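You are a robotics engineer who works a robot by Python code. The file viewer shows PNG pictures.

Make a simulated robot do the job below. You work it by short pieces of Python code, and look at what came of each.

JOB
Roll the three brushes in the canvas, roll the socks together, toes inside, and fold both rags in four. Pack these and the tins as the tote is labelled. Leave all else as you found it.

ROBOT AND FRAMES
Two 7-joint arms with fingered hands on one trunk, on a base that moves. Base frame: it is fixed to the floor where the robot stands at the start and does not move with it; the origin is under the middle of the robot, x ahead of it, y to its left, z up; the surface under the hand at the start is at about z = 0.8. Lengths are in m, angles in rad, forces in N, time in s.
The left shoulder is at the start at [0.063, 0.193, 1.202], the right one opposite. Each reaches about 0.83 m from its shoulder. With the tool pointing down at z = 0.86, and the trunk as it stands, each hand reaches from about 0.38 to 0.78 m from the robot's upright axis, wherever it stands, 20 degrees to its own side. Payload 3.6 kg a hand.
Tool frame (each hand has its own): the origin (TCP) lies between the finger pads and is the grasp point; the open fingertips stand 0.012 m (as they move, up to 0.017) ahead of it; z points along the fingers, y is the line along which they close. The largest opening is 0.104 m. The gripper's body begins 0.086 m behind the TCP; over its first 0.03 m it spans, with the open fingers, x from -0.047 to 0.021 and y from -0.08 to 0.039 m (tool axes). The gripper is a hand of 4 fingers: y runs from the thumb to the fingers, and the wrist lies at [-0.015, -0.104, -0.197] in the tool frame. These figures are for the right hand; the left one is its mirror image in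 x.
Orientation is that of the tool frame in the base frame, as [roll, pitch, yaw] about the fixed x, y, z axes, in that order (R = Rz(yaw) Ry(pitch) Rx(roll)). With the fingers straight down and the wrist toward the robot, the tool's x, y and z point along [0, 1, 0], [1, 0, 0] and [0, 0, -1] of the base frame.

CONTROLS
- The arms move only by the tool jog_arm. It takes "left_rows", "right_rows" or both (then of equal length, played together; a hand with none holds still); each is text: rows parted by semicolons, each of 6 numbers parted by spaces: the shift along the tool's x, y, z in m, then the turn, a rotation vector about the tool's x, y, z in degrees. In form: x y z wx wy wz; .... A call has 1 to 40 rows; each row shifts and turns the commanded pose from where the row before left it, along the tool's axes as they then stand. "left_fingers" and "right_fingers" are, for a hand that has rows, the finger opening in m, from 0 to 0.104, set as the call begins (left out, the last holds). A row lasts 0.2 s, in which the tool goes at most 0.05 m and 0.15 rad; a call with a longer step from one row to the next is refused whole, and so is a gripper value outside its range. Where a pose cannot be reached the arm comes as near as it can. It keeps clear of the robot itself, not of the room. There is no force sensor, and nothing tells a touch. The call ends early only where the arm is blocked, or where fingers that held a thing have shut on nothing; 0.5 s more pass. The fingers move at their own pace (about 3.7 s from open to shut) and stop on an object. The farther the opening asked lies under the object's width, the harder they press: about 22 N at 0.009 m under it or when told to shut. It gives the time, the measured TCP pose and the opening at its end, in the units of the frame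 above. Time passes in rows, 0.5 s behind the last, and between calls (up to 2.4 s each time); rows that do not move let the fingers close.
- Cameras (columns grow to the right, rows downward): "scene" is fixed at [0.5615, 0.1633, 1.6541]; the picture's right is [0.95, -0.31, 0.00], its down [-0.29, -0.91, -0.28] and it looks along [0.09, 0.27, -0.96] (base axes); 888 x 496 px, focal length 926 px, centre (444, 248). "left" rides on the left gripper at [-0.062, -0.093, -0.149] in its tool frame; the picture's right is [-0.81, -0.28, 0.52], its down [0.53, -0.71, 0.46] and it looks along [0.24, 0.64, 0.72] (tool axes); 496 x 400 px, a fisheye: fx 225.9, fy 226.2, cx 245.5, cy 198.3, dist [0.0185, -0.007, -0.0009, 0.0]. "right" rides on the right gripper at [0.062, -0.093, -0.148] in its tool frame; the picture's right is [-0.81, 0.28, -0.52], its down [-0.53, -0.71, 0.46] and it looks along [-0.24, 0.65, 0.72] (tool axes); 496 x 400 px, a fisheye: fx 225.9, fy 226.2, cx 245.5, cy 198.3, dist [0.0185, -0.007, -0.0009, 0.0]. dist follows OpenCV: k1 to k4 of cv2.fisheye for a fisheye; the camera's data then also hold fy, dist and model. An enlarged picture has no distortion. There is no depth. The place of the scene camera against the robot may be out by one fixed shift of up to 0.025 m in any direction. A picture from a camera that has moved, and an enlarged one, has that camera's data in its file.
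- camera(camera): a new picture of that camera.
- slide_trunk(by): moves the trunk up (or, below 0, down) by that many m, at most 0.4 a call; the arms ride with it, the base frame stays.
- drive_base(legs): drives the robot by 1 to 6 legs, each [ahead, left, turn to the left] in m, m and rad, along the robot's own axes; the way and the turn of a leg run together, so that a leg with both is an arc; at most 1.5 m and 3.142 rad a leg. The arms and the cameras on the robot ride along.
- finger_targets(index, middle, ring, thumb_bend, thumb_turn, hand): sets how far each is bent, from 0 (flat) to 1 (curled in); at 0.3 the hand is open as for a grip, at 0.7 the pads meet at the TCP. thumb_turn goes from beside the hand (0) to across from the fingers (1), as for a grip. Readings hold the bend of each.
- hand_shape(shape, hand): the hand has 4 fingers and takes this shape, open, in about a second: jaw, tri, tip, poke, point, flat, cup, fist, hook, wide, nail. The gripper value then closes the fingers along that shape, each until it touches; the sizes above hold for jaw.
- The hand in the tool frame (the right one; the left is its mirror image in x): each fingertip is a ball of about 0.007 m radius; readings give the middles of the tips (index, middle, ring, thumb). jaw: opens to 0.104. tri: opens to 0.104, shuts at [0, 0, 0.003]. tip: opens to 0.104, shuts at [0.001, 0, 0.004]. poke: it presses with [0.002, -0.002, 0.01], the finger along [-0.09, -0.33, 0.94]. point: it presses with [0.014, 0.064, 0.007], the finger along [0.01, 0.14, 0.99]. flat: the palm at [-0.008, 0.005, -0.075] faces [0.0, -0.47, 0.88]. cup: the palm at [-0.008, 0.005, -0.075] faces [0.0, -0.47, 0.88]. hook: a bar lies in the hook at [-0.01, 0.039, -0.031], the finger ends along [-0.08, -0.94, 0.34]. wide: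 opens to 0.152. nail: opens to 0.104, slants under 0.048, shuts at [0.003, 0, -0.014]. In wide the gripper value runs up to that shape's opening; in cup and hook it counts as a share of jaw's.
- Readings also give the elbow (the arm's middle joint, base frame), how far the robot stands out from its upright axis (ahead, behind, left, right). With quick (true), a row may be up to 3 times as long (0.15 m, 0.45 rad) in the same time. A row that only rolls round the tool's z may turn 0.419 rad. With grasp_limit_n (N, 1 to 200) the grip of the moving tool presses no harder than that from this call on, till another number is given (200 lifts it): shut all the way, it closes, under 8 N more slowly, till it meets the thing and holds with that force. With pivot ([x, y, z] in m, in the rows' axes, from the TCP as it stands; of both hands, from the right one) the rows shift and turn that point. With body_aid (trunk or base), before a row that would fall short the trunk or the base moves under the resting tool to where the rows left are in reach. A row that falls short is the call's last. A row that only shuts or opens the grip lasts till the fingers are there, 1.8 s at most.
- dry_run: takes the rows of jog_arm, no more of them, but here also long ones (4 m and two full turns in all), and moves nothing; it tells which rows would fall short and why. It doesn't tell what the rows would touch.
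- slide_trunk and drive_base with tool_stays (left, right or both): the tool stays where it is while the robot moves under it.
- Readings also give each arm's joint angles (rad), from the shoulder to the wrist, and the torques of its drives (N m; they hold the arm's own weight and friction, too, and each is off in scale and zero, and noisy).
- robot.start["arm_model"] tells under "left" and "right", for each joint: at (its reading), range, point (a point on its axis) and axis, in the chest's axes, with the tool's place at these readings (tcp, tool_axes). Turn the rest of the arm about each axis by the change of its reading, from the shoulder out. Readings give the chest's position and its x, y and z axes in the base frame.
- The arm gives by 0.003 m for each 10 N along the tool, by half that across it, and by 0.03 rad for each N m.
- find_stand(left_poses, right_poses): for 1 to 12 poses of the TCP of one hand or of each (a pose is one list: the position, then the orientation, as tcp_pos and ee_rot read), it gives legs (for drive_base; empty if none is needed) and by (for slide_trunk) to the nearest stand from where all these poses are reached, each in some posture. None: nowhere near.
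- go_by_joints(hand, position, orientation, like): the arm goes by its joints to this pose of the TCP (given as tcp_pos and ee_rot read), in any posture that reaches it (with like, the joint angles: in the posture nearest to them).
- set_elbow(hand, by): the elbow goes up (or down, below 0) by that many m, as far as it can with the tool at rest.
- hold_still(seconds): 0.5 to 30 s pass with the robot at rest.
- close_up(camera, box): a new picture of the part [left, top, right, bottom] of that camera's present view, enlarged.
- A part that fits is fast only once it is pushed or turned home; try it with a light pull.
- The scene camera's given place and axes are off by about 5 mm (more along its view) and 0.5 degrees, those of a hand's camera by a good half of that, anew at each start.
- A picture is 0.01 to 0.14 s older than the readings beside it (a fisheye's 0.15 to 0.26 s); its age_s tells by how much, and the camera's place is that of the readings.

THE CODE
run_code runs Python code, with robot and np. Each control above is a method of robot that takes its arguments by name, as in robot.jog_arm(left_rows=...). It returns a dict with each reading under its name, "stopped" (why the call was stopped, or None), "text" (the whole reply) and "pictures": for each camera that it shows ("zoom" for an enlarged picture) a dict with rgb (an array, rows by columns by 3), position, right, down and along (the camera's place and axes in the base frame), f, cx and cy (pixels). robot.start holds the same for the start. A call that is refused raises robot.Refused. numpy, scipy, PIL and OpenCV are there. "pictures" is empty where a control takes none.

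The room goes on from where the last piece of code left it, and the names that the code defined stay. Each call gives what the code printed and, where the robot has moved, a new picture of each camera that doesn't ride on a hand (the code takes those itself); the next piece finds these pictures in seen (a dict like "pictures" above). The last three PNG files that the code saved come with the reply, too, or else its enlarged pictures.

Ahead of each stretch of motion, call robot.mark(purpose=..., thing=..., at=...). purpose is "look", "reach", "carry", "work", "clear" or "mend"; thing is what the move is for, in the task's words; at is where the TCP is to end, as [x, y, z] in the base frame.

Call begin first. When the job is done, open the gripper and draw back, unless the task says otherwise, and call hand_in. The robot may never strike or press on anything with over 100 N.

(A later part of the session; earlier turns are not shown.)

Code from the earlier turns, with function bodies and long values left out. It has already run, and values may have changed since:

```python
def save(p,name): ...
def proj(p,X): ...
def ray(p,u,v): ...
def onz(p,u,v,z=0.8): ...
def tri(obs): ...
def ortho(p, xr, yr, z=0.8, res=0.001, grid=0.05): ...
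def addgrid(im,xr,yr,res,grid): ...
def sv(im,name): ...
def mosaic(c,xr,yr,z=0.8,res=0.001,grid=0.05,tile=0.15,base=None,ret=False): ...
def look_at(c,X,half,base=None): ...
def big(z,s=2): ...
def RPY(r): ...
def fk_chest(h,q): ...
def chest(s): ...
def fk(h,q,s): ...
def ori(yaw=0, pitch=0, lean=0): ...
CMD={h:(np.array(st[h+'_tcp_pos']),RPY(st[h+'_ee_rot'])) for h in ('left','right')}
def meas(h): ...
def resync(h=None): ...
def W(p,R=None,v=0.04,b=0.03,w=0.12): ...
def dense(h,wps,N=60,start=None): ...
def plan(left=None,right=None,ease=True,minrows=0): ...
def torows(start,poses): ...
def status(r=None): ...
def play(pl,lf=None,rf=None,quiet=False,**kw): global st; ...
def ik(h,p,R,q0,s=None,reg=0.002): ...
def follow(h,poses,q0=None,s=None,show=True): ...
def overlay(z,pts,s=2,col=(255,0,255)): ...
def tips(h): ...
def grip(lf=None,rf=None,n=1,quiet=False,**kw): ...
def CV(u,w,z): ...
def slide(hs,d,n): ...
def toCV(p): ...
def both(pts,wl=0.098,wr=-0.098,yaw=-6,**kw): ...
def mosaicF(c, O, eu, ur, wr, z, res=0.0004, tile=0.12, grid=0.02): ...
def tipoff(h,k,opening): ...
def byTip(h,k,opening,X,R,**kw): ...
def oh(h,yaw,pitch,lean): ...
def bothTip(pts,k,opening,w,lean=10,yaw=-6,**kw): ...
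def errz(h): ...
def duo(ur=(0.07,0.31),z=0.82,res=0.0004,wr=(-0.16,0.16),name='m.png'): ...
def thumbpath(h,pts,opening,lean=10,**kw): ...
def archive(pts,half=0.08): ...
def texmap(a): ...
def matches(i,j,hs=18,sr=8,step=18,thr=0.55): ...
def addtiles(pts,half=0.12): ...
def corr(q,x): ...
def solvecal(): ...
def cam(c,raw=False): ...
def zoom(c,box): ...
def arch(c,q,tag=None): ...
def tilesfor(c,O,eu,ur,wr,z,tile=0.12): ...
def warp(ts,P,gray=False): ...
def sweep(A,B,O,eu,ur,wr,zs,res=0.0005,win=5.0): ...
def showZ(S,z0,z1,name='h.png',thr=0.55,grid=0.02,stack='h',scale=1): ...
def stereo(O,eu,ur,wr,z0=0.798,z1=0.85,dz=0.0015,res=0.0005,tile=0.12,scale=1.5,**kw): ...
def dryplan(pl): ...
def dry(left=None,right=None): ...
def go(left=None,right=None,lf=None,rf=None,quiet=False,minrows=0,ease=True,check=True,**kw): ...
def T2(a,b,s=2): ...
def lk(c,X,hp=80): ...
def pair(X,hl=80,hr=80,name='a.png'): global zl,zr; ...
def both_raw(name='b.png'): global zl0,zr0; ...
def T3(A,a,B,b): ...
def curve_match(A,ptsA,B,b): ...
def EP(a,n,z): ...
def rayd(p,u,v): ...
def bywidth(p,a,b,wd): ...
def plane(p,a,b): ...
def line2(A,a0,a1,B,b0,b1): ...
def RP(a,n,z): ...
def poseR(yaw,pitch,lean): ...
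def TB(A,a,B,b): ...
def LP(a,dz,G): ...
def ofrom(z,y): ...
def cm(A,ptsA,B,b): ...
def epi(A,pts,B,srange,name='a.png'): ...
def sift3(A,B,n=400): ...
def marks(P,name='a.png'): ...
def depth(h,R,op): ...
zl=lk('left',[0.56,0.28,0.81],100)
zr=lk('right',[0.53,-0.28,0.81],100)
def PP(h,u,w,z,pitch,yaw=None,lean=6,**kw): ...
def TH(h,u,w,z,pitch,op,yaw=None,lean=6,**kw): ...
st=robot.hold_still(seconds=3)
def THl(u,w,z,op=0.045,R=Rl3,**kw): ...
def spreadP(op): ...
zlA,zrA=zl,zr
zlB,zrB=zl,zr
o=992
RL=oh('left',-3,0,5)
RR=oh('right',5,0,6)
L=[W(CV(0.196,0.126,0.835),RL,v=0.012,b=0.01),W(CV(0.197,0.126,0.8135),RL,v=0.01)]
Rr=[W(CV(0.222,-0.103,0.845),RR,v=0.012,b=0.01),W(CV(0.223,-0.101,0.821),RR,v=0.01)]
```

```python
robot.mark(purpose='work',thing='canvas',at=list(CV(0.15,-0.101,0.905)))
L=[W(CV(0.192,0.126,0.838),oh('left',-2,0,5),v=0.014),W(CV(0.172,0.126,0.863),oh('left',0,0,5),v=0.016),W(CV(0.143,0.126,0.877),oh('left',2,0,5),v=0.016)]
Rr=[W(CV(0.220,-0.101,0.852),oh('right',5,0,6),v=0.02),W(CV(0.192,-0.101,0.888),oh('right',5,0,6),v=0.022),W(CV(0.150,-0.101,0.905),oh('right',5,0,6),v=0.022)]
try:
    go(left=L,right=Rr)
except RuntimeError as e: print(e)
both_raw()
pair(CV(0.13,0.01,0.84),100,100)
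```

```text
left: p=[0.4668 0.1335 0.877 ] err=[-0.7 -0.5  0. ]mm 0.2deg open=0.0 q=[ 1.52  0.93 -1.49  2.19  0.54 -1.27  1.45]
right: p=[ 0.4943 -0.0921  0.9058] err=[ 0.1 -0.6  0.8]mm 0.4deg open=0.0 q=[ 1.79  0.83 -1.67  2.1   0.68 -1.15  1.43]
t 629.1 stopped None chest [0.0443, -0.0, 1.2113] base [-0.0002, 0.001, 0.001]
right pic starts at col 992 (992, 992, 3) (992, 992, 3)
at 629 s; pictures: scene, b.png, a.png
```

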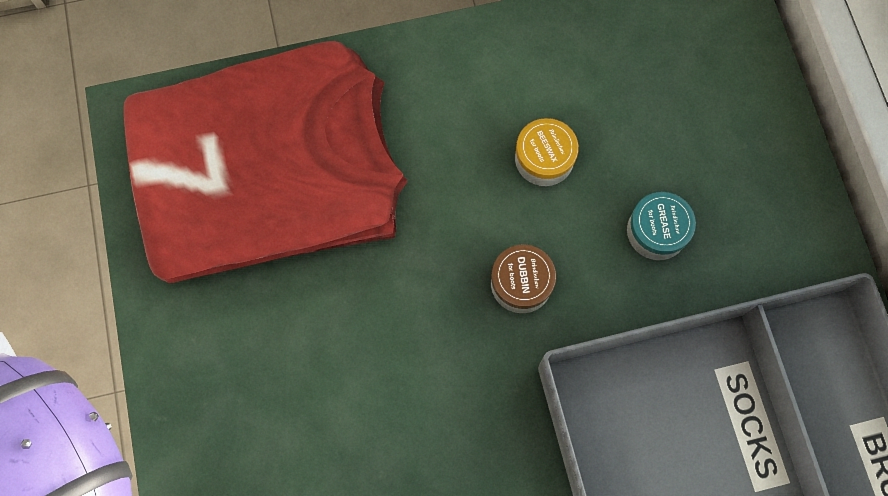

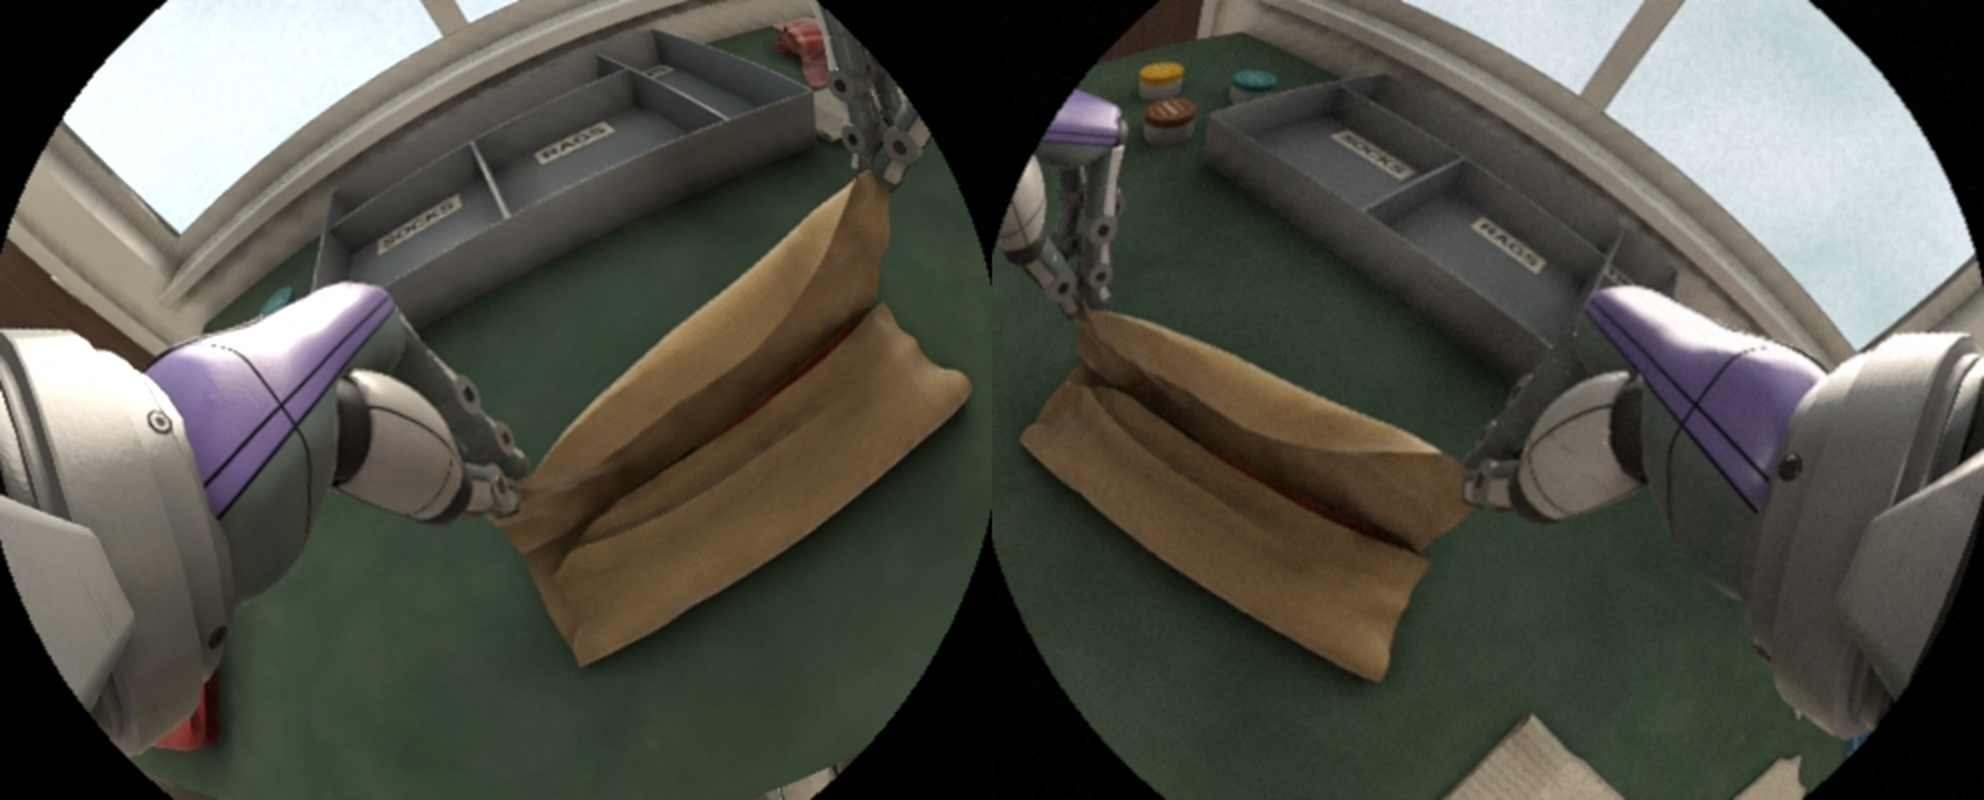

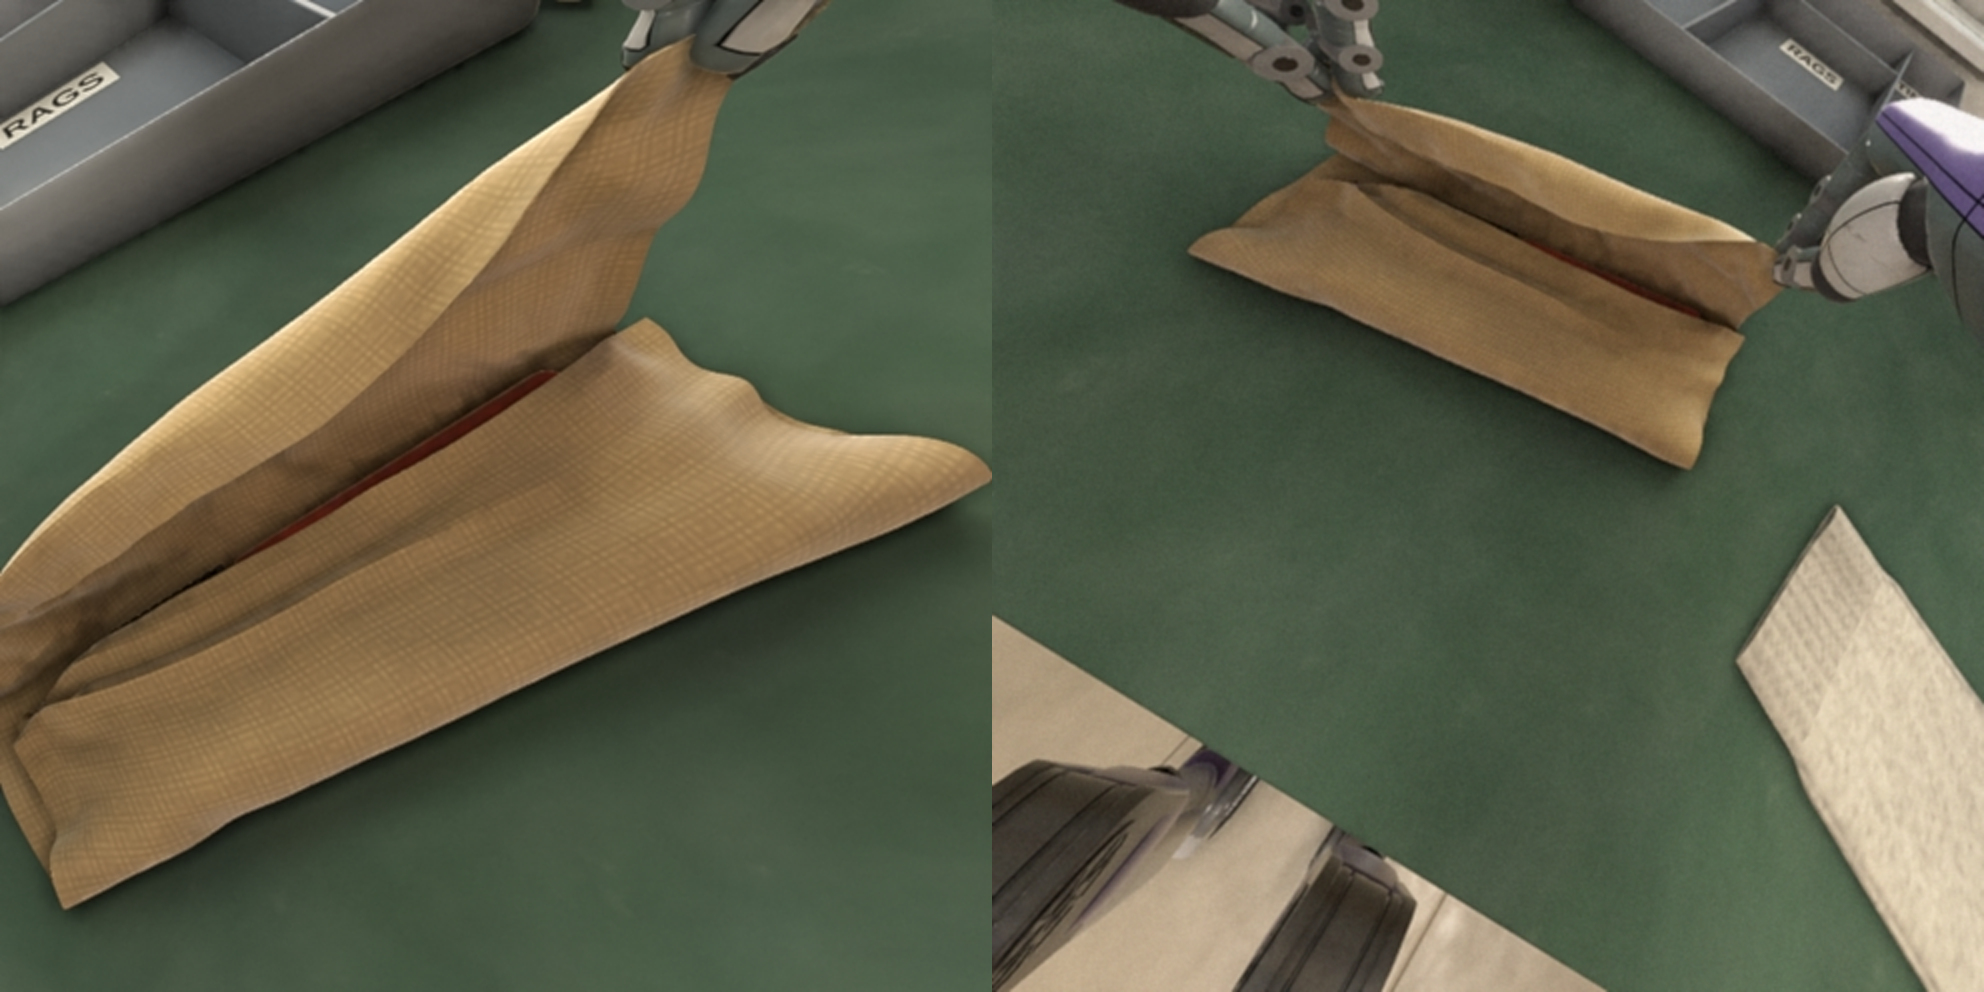

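```python
robot.mark(purpose='work',thing='canvas',at=list(CV(0.108,-0.106,0.902)))
L=[W(CV(0.125,0.129,0.881),oh('left',2,-15,5),v=0.012),W(CV(0.106,0.131,0.877),oh('left',2,-32,5),v=0.012)]
Rr=[W(CV(0.128,-0.104,0.908),oh('right',5,-5,6),v=0.014),W(CV(0.104,-0.106,0.902),oh('right',5,-10,6),v=0.014)]
try:
    go(left=L,right=Rr)
except RuntimeError as e: print(e)
pair(CV(0.11,0.01,0.85),90,90)
duo(ur=(0.02,0.20),z=0.825,wr=(-0.17,0.17))
```

```text
left: p=[0.43   0.1359 0.8766] err=[-0.2  0.2 -0.4]mm 0.2deg open=0.0 q=[ 1.64  0.83 -1.45  1.9   1.24 -1.41  1.15]
right: p=[ 0.449  -0.101   0.9019] err=[ 0.2 -0.5 -0.1]mm 0.0deg open=0.0 q=[ 1.81  0.86 -1.66  2.15  0.89 -1.22  1.37]
t 630.8 stopped None chest [0.0443, 0.0001, 1.2111] base [-0.0002, 0.001, 0.001]
right pic starts at col 992 (992, 992, 3) (992, 992, 3)
at 631 s; pictures: scene, a.png, m.png
```

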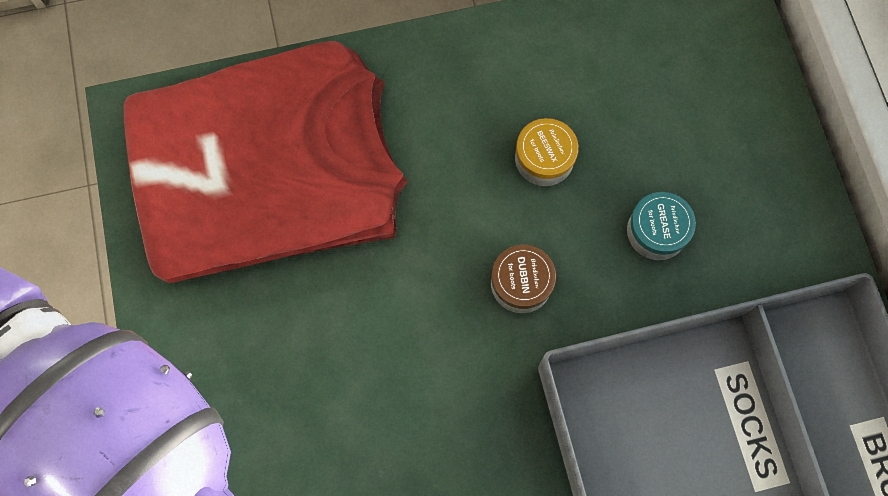

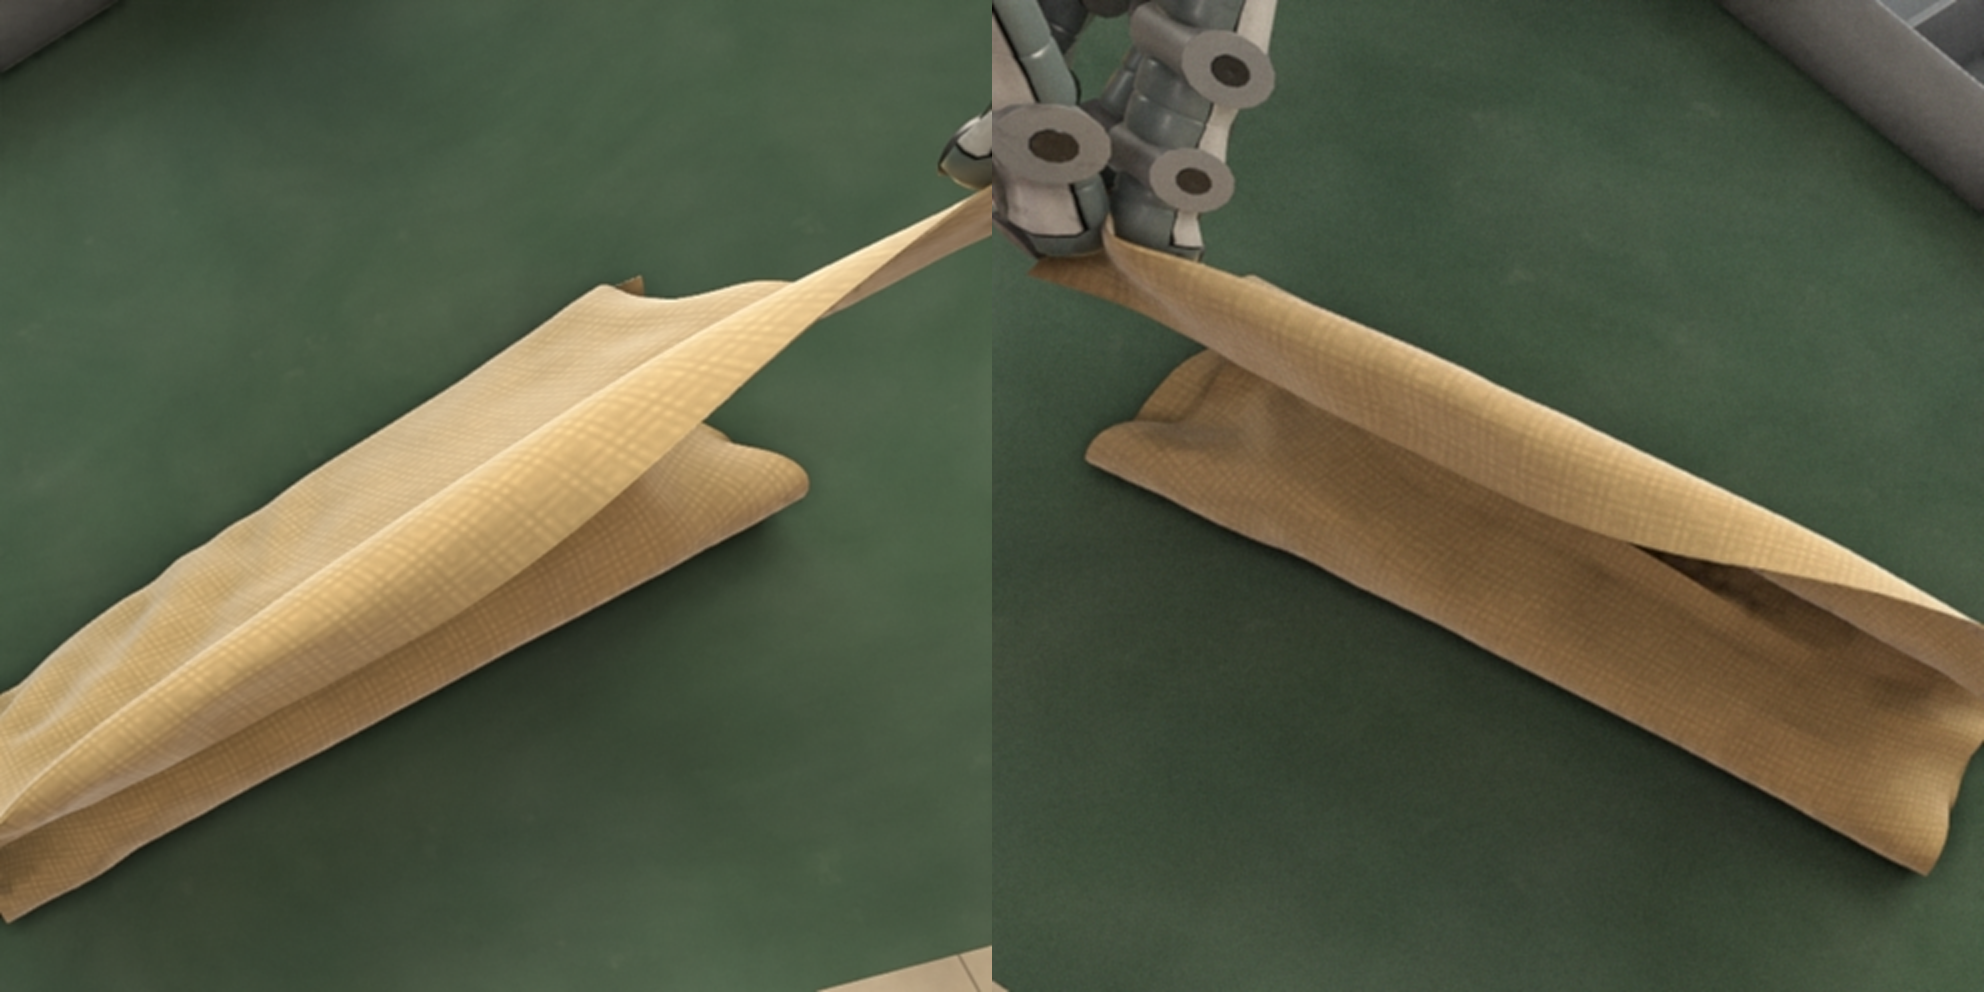

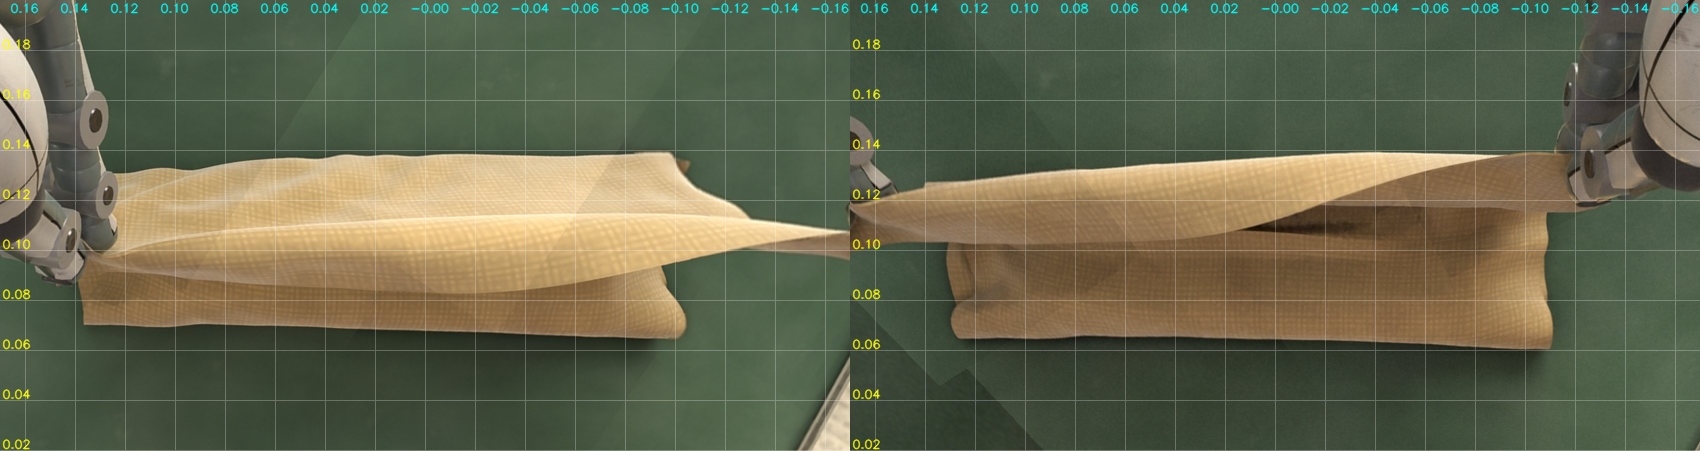

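```python
robot.mark(purpose='work',thing='canvas',at=list(CV(0.046,-0.106,0.848)))
L=[W(CV(0.080,0.131,0.866),oh('left',2,-34,5),v=0.014),W(CV(0.062,0.131,0.847),oh('left',2,-34,5),v=0.012)]
Rr=[W(CV(0.070,-0.106,0.882),oh('right',5,-14,6),v=0.02),W(CV(0.046,-0.106,0.848),oh('right',5,-14,6),v=0.018)]
try:
    go(left=L,right=Rr)
except RuntimeError as e: print(e)
pair(CV(0.09,0.01,0.83),90,90)
duo(ur=(0.0,0.18),z=0.825,wr=(-0.17,0.17))
```

```text
left: p=[0.3855 0.1319 0.8463] err=[-0.8 -0.  -0.7]mm 0.3deg open=0.0 q=[ 1.56  0.87 -1.48  2.01  1.18 -1.38  1.24]
right: p=[ 0.3903 -0.1069  0.8485] err=[-0.8 -1.3  0.5]mm 0.2deg open=0.0 q=[ 1.7   0.9  -1.74  2.25  0.76 -1.21  1.47]
t 632.5 stopped None chest [0.0445, -0.0001, 1.2102] base [-0.0002, 0.001, 0.001]
right pic starts at col 992 (992, 992, 3) (992, 992, 3)
at 633 s; pictures: scene, a.png, m.png
```

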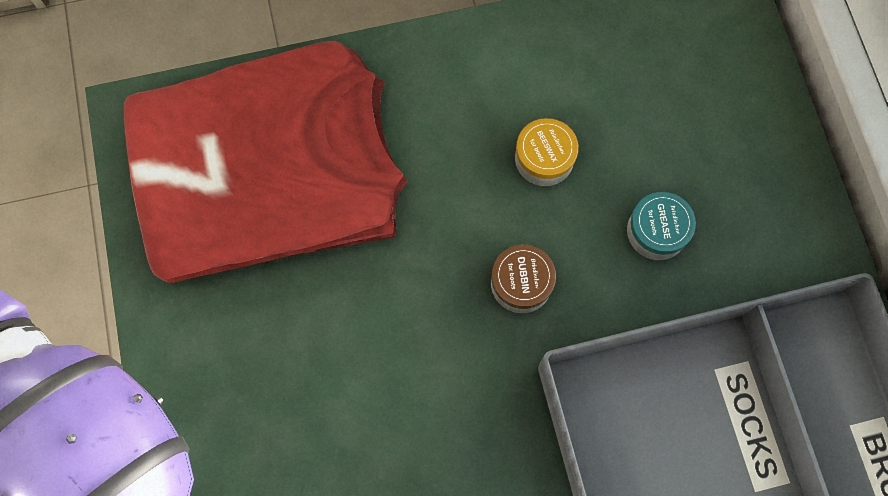

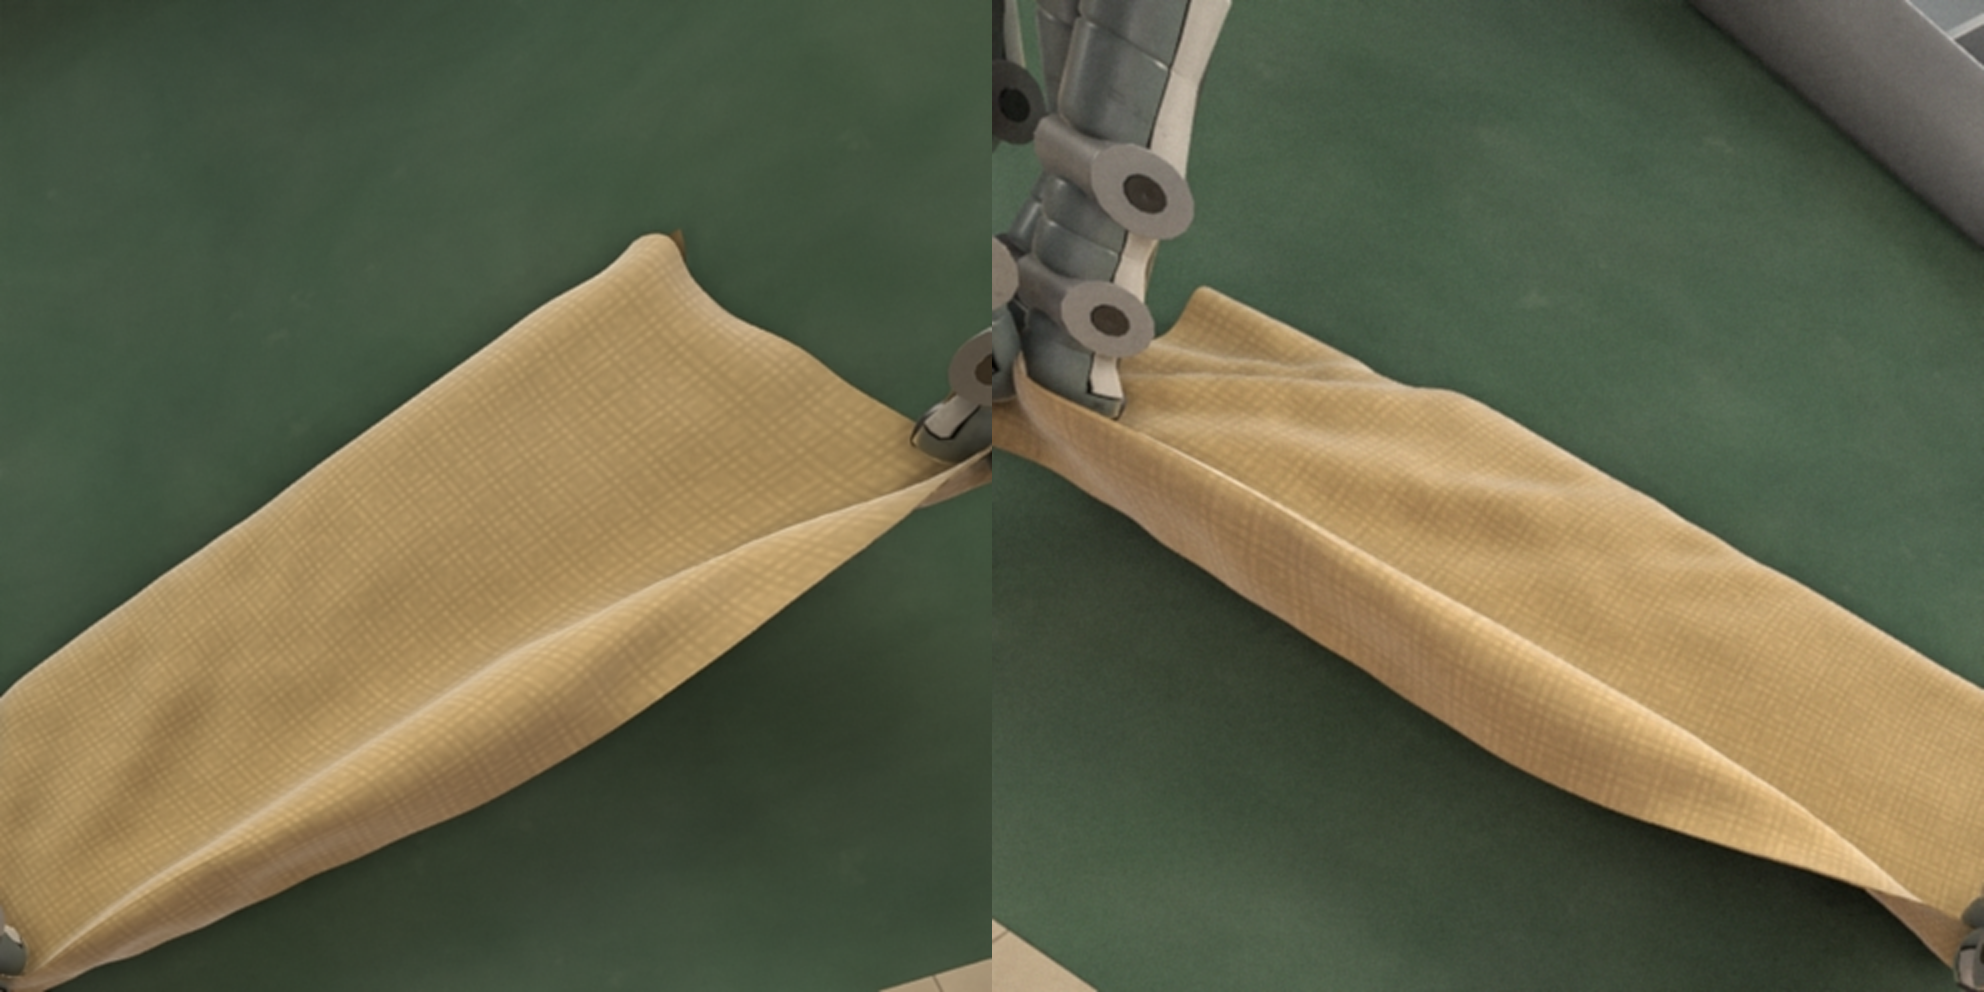

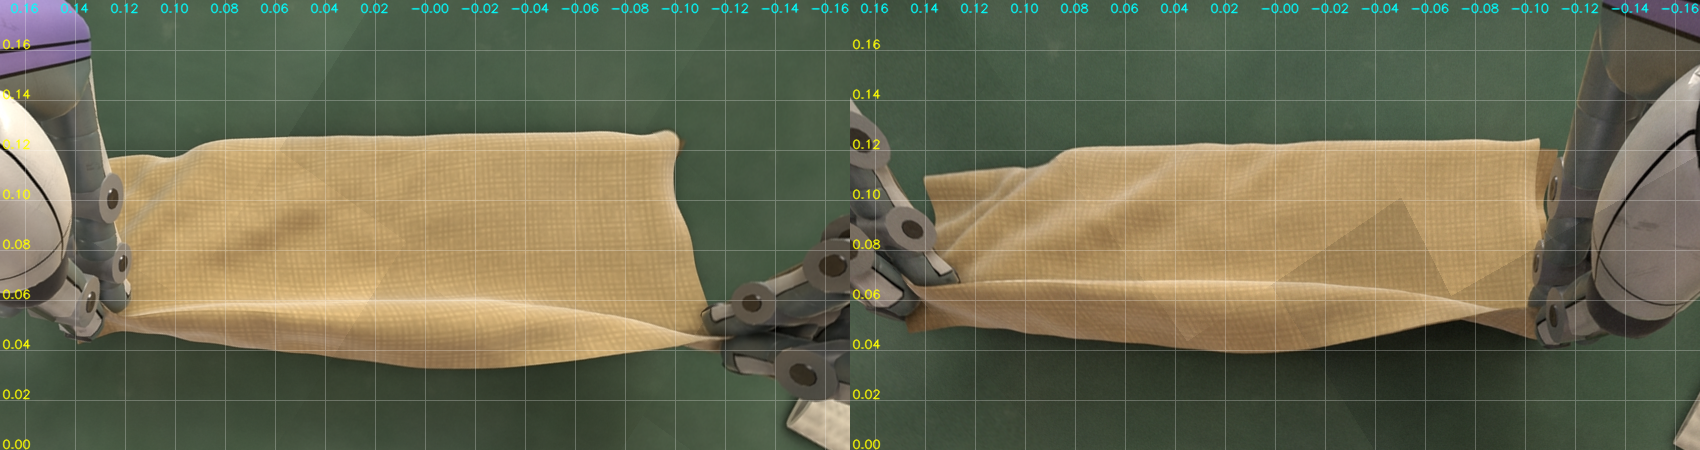

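```python
robot.mark(purpose='work',thing='canvas',at=list(CV(0.038,-0.106,0.819)))
L=[W(CV(0.055,0.131,0.835),oh('left',2,-28,5),v=0.012),W(CV(0.053,0.130,0.824),oh('left',2,-20,5),v=0.01)]
Rr=[W(CV(0.040,-0.106,0.833),oh('right',5,-8,6),v=0.014),W(CV(0.038,-0.106,0.818),oh('right',5,0,6),v=0.012)]
try:
    go(left=L,right=Rr)
except RuntimeError as e: print(e)
pair(CV(0.08,0.01,0.82),90,90)
duo(ur=(-0.02,0.16),z=0.82,wr=(-0.17,0.17))
```

```text
left: p=[0.3767 0.1303 0.8239] err=[-0.8  0.2 -0.1]mm 0.2deg open=0.0 q=[ 1.48  0.94 -1.56  2.2   0.8  -1.3   1.43]
right: p=[ 0.3832 -0.1066  0.8178] err=[ 0.1 -0.3 -0.2]mm 0.2deg open=0.0 q=[ 1.52  0.93 -1.83  2.32  0.22 -1.21  1.67]
t 634.4 stopped None chest [0.0444, 0.0001, 1.2109] base [-0.0002, 0.001, 0.001]
right pic starts at col 992 (992, 992, 3) (992, 992, 3)
at 635 s; pictures: scene, a.png, m.png
```

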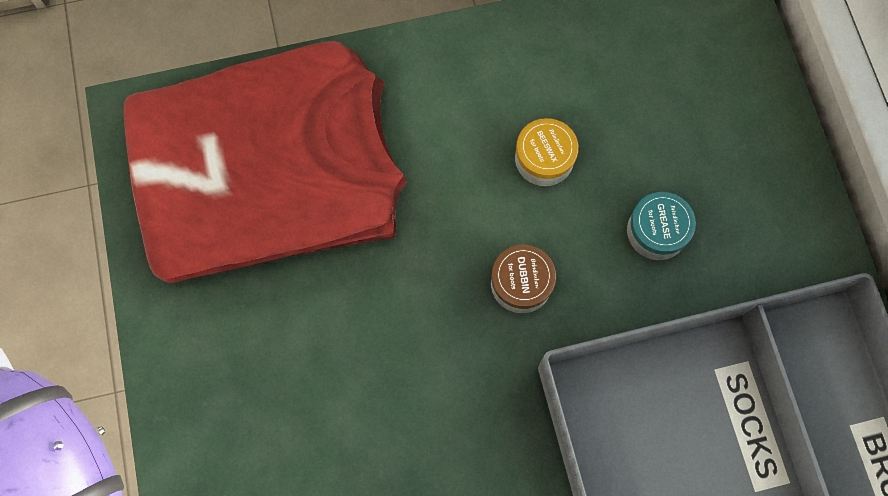

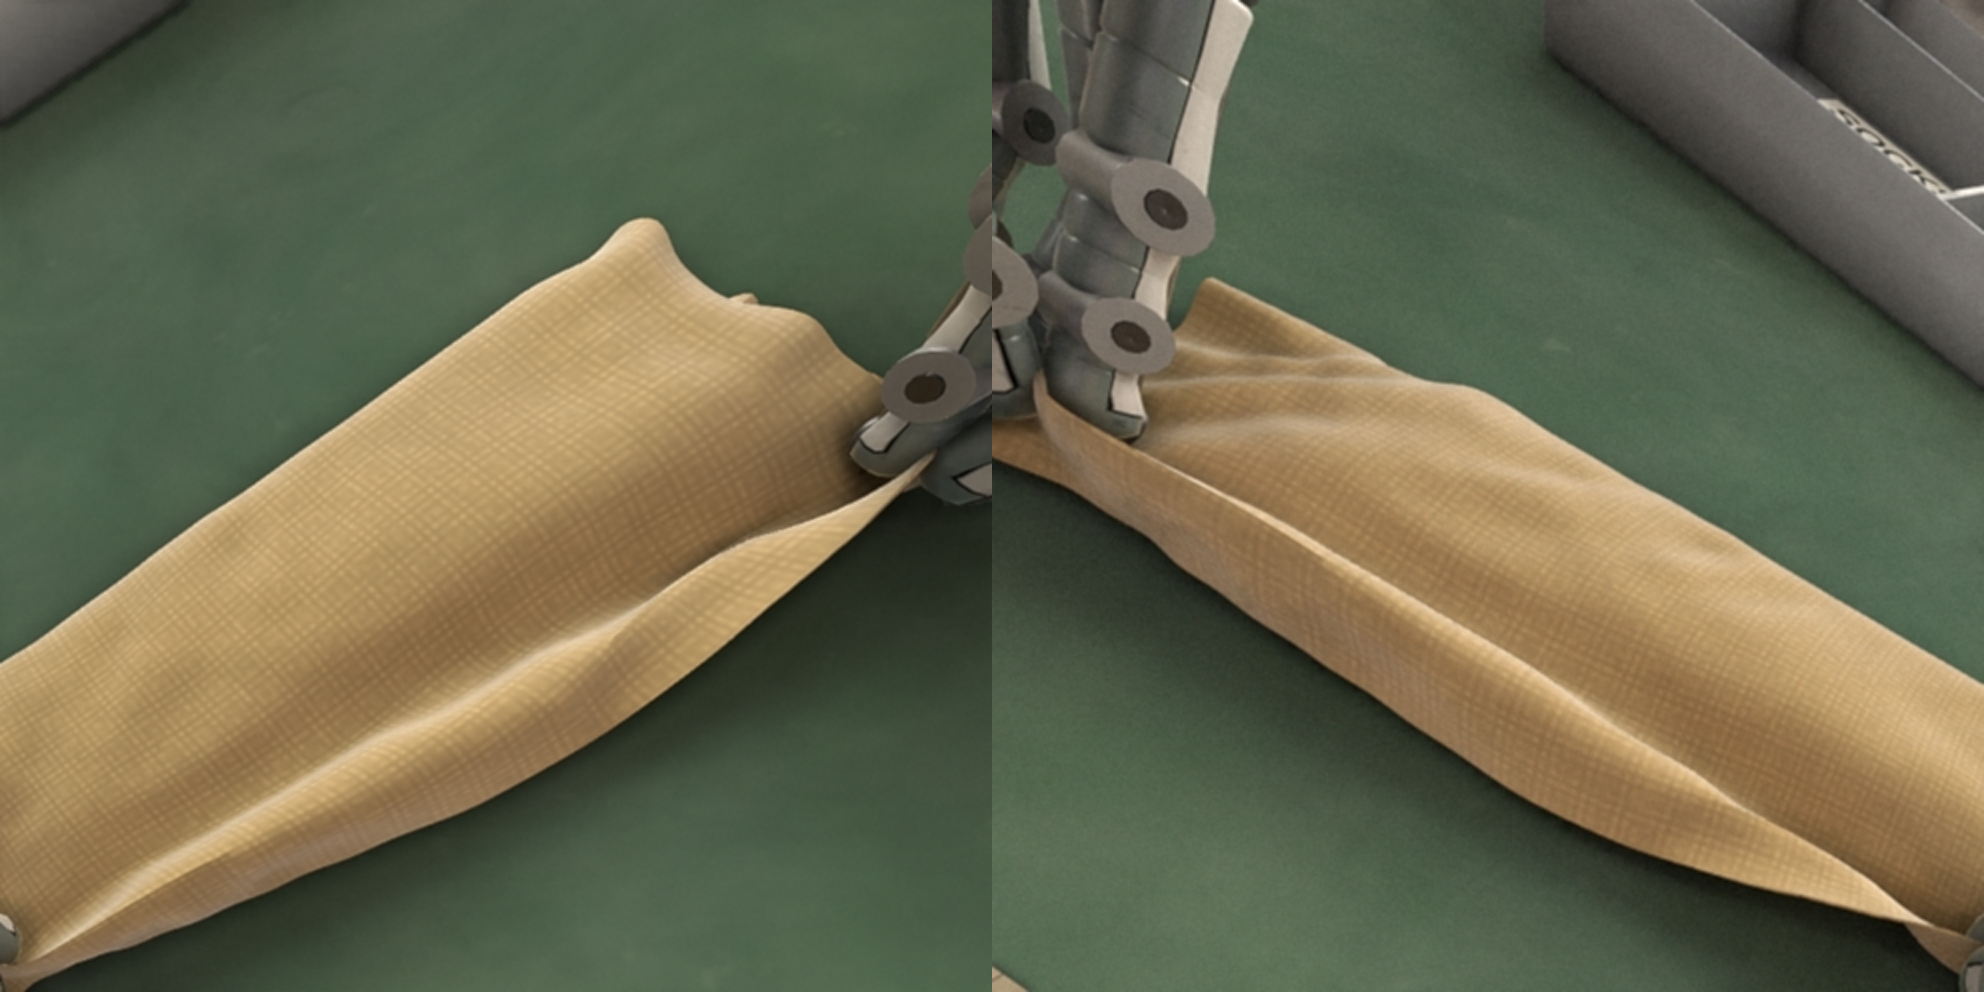

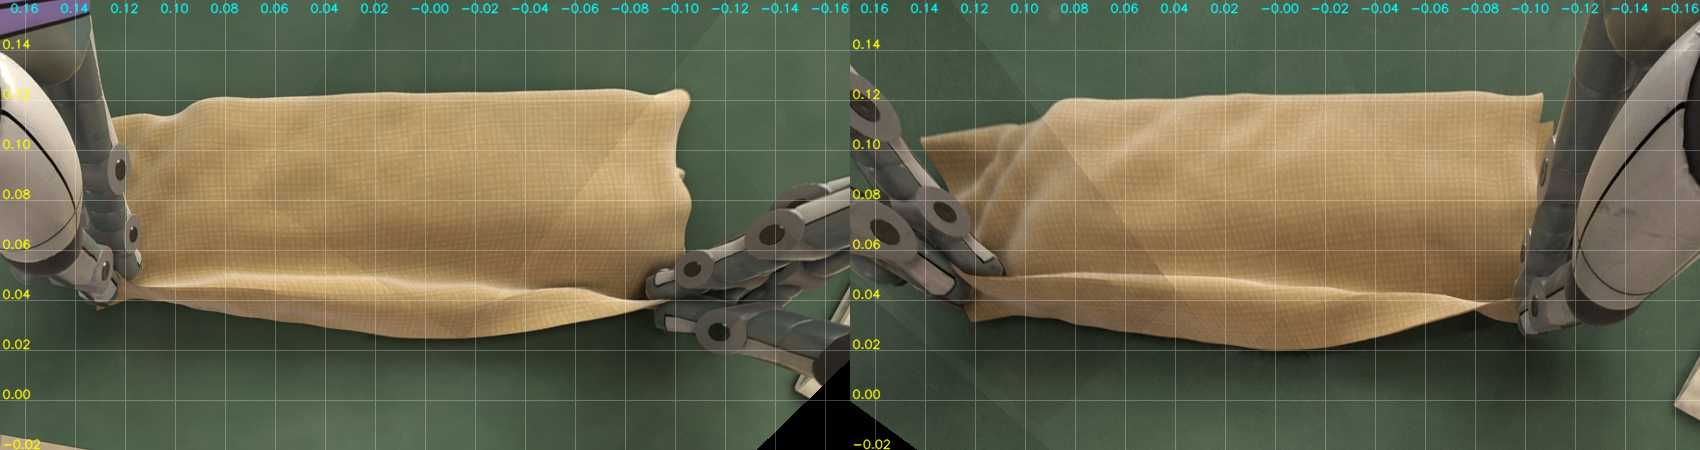

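```python
robot.mark(purpose='clear',thing='canvas',at=list(CV(0.05,-0.16,0.90)))
try:
    go(left=[W(CV(0.051,0.130,0.822),oh('left',2,-20,5),v=0.008)],right=[W(CV(0.037,-0.106,0.817),oh('right',5,0,6),v=0.008)],lf=0.016,rf=0.016,minrows=2,quiet=True)
except RuntimeError as e: print(e)
L=[W(CV(0.030,0.132,0.8205),oh('left',2,-20,5),v=0.012,b=0.008),W(CV(0.018,0.150,0.830),oh('left',2,-20,5),v=0.015,b=0.01),W(CV(0.05,0.18,0.90),oh('left',2,-20,5),v=0.03)]
Rr=[W(CV(0.022,-0.109,0.8175),oh('right',5,-4,6),v=0.012,b=0.008),W(CV(0.014,-0.128,0.828),oh('right',5,-10,6),v=0.015,b=0.01),W(CV(0.05,-0.16,0.90),oh('right',5,-20,6),v=0.03)]
try:
    go(left=L,right=Rr)
except RuntimeError as e: print(e)
pair(CV(0.08,0.01,0.82),80,80)
duo(ur=(-0.02,0.16),z=0.818,wr=(-0.17,0.17))
```

```text
left: p=[0.3693 0.1794 0.8997] err=[-0.8 -0.3 -0.3]mm 0.1deg open=0.016 q=[ 1.63  1.16 -1.47  2.34  1.02 -1.34  1.31]
right: p=[ 0.3998 -0.1599  0.9002] err=[ 0.  -0.9  0.2]mm 0.4deg open=0.0174 q=[ 1.86  1.06 -1.7   2.22  1.11 -1.2   1.21]
t 637.6 stopped None chest [0.0445, -0.0, 1.2106] base [-0.0002, 0.001, 0.001]
right pic starts at col 992 (992, 992, 3) (992, 992, 3)
at 638 s; pictures: scene, a.png, m.png
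```

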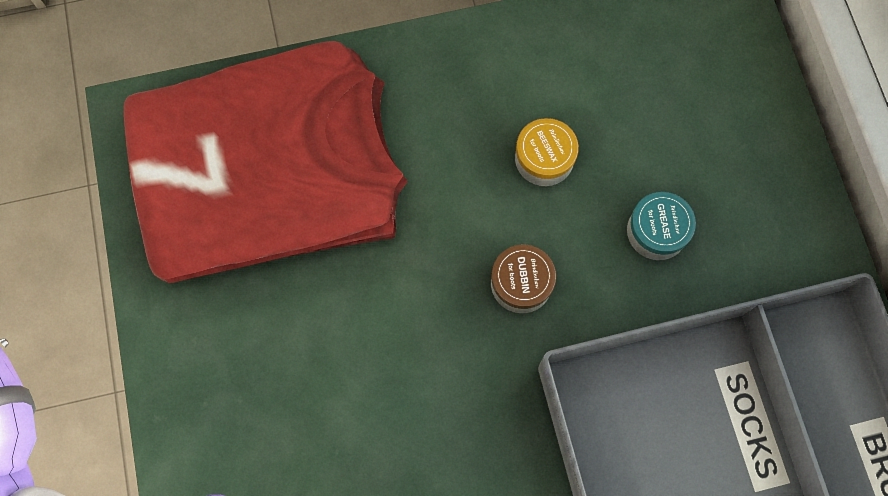

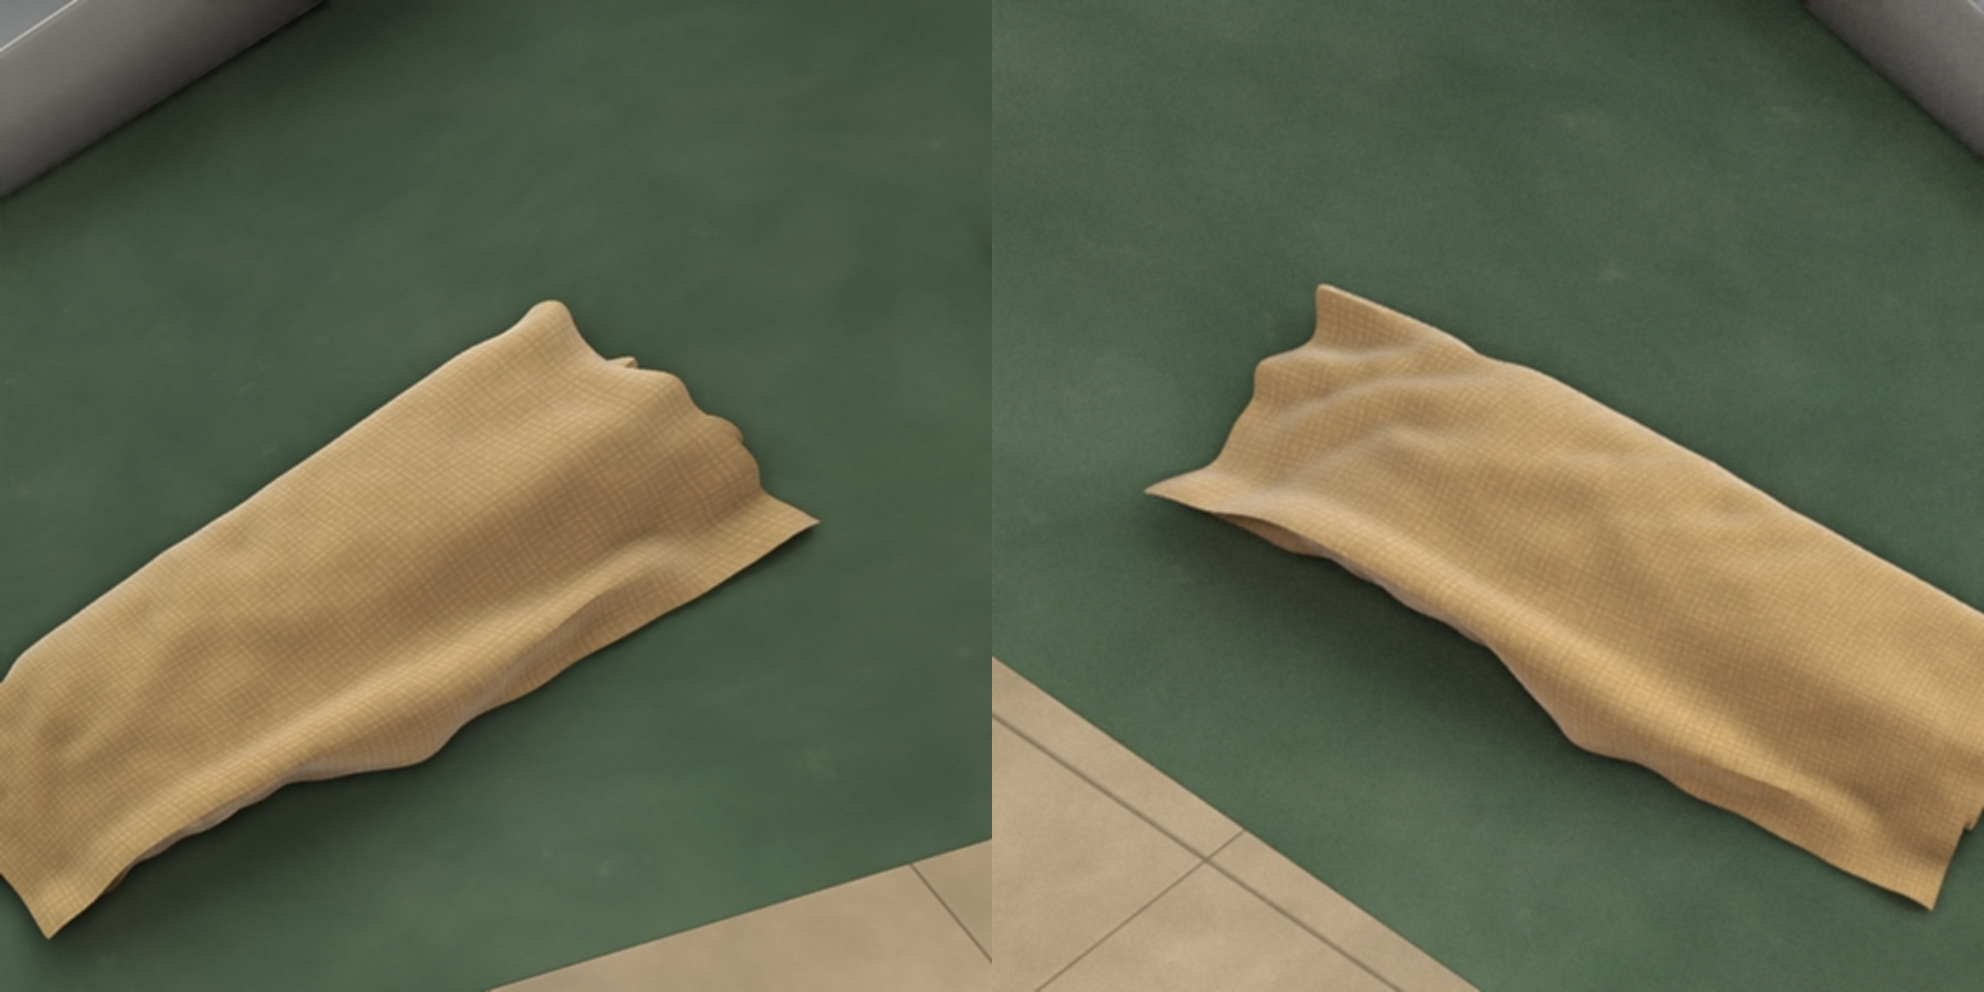

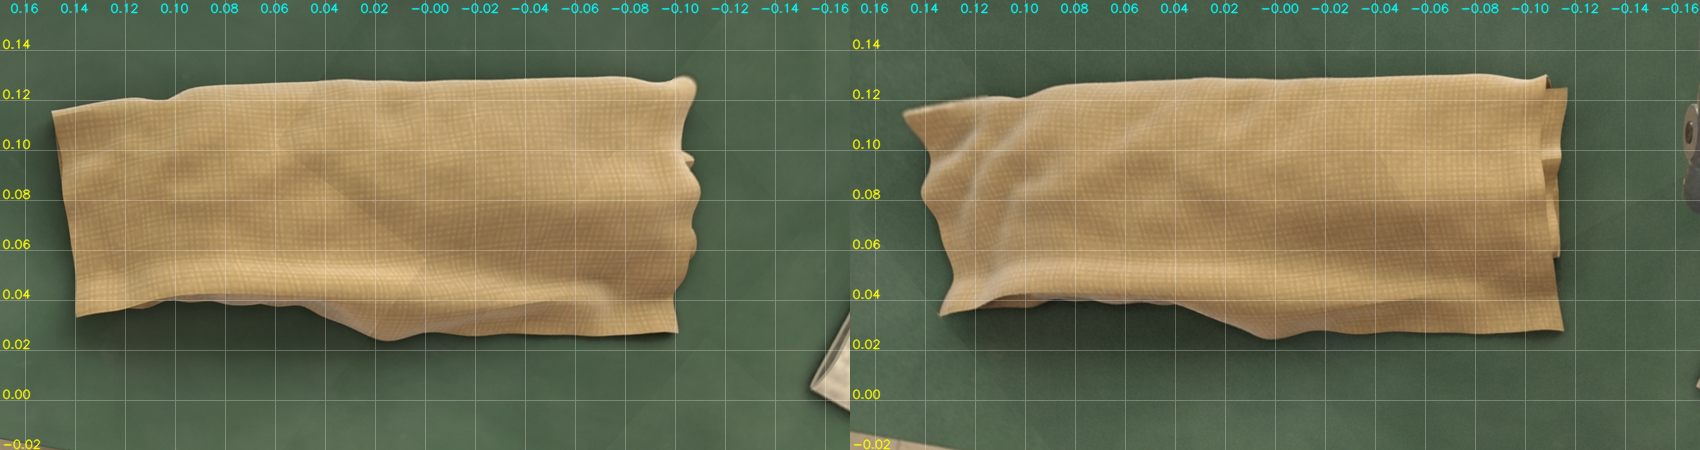

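```python
print(st['text'][:1500])
both_raw()
```

```text
clock: 637.6
left_tcp_pos: [0.3693, 0.1794, 0.8997]
left_ee_rot: [-2.79, 0.082, 1.636]
left_opening: 0.016
left_shape: jaw
left_bend: [0.63, 0.64, 0.64, 0.64, 1.0]
left_fingertips: [[-0.0063, 0.0148, 0.004], [0.0108, 0.0146, 0.004], [0.027, 0.0152, -0.0005], [0.0007, -0.0159, 0.0032]]
left_joint angles: [1.627, 1.155, -1.471, 2.344, 1.025, -1.337, 1.307]
left_joint torques: [9.66, 2.57, 5.92, 2.13, -0.17, 0.03, 0.09]
left_elbow: [0.205, 0.466, 1.148]
right_tcp_pos: [0.3998, -0.1599, 0.9002]
right_ee_rot: [-2.792, -0.105, 1.623]
right_opening: 0.0174
right_shape: jaw
right_bend: [0.64, 0.64, 0.64, 0.63, 1.0]
right_fingertips: [[0.0068, 0.0152, 0.0043], [-0.011, 0.0144, 0.004], [-0.0271, 0.0159, 0.0008], [0.0005, -0.0168, 0.0033]]
right_joint angles: [1.861, 1.059, -1.703, 2.22, 1.112, -1.196, 1.211]
right_joint torques: [12.56, 1.36, 6.33, 0.37, -0.18, 0.75, 0.13]
right_elbow: [0.238, -0.451, 1.172]
left joints allow a turn about the tool's z of: [4.014, -1.745]
right joints allow a turn about the tool's z of: [2.094, -3.84]
trunk travel left (down, up): [-0.434, 0.103]
robot x, y, heading: [-0.0002, 0.001, 0.001]
stands out: [0.47, 0.26, 0.53, 0.52]
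chest position: [0.0445, -0.0, 1.2106]
chest axes: [[0.9052, 0.0, -0.425], [0.0, 1.0, 0.0], [0.425, 0.0, 0.9052]]
at 638 s; pictures: b.png
```

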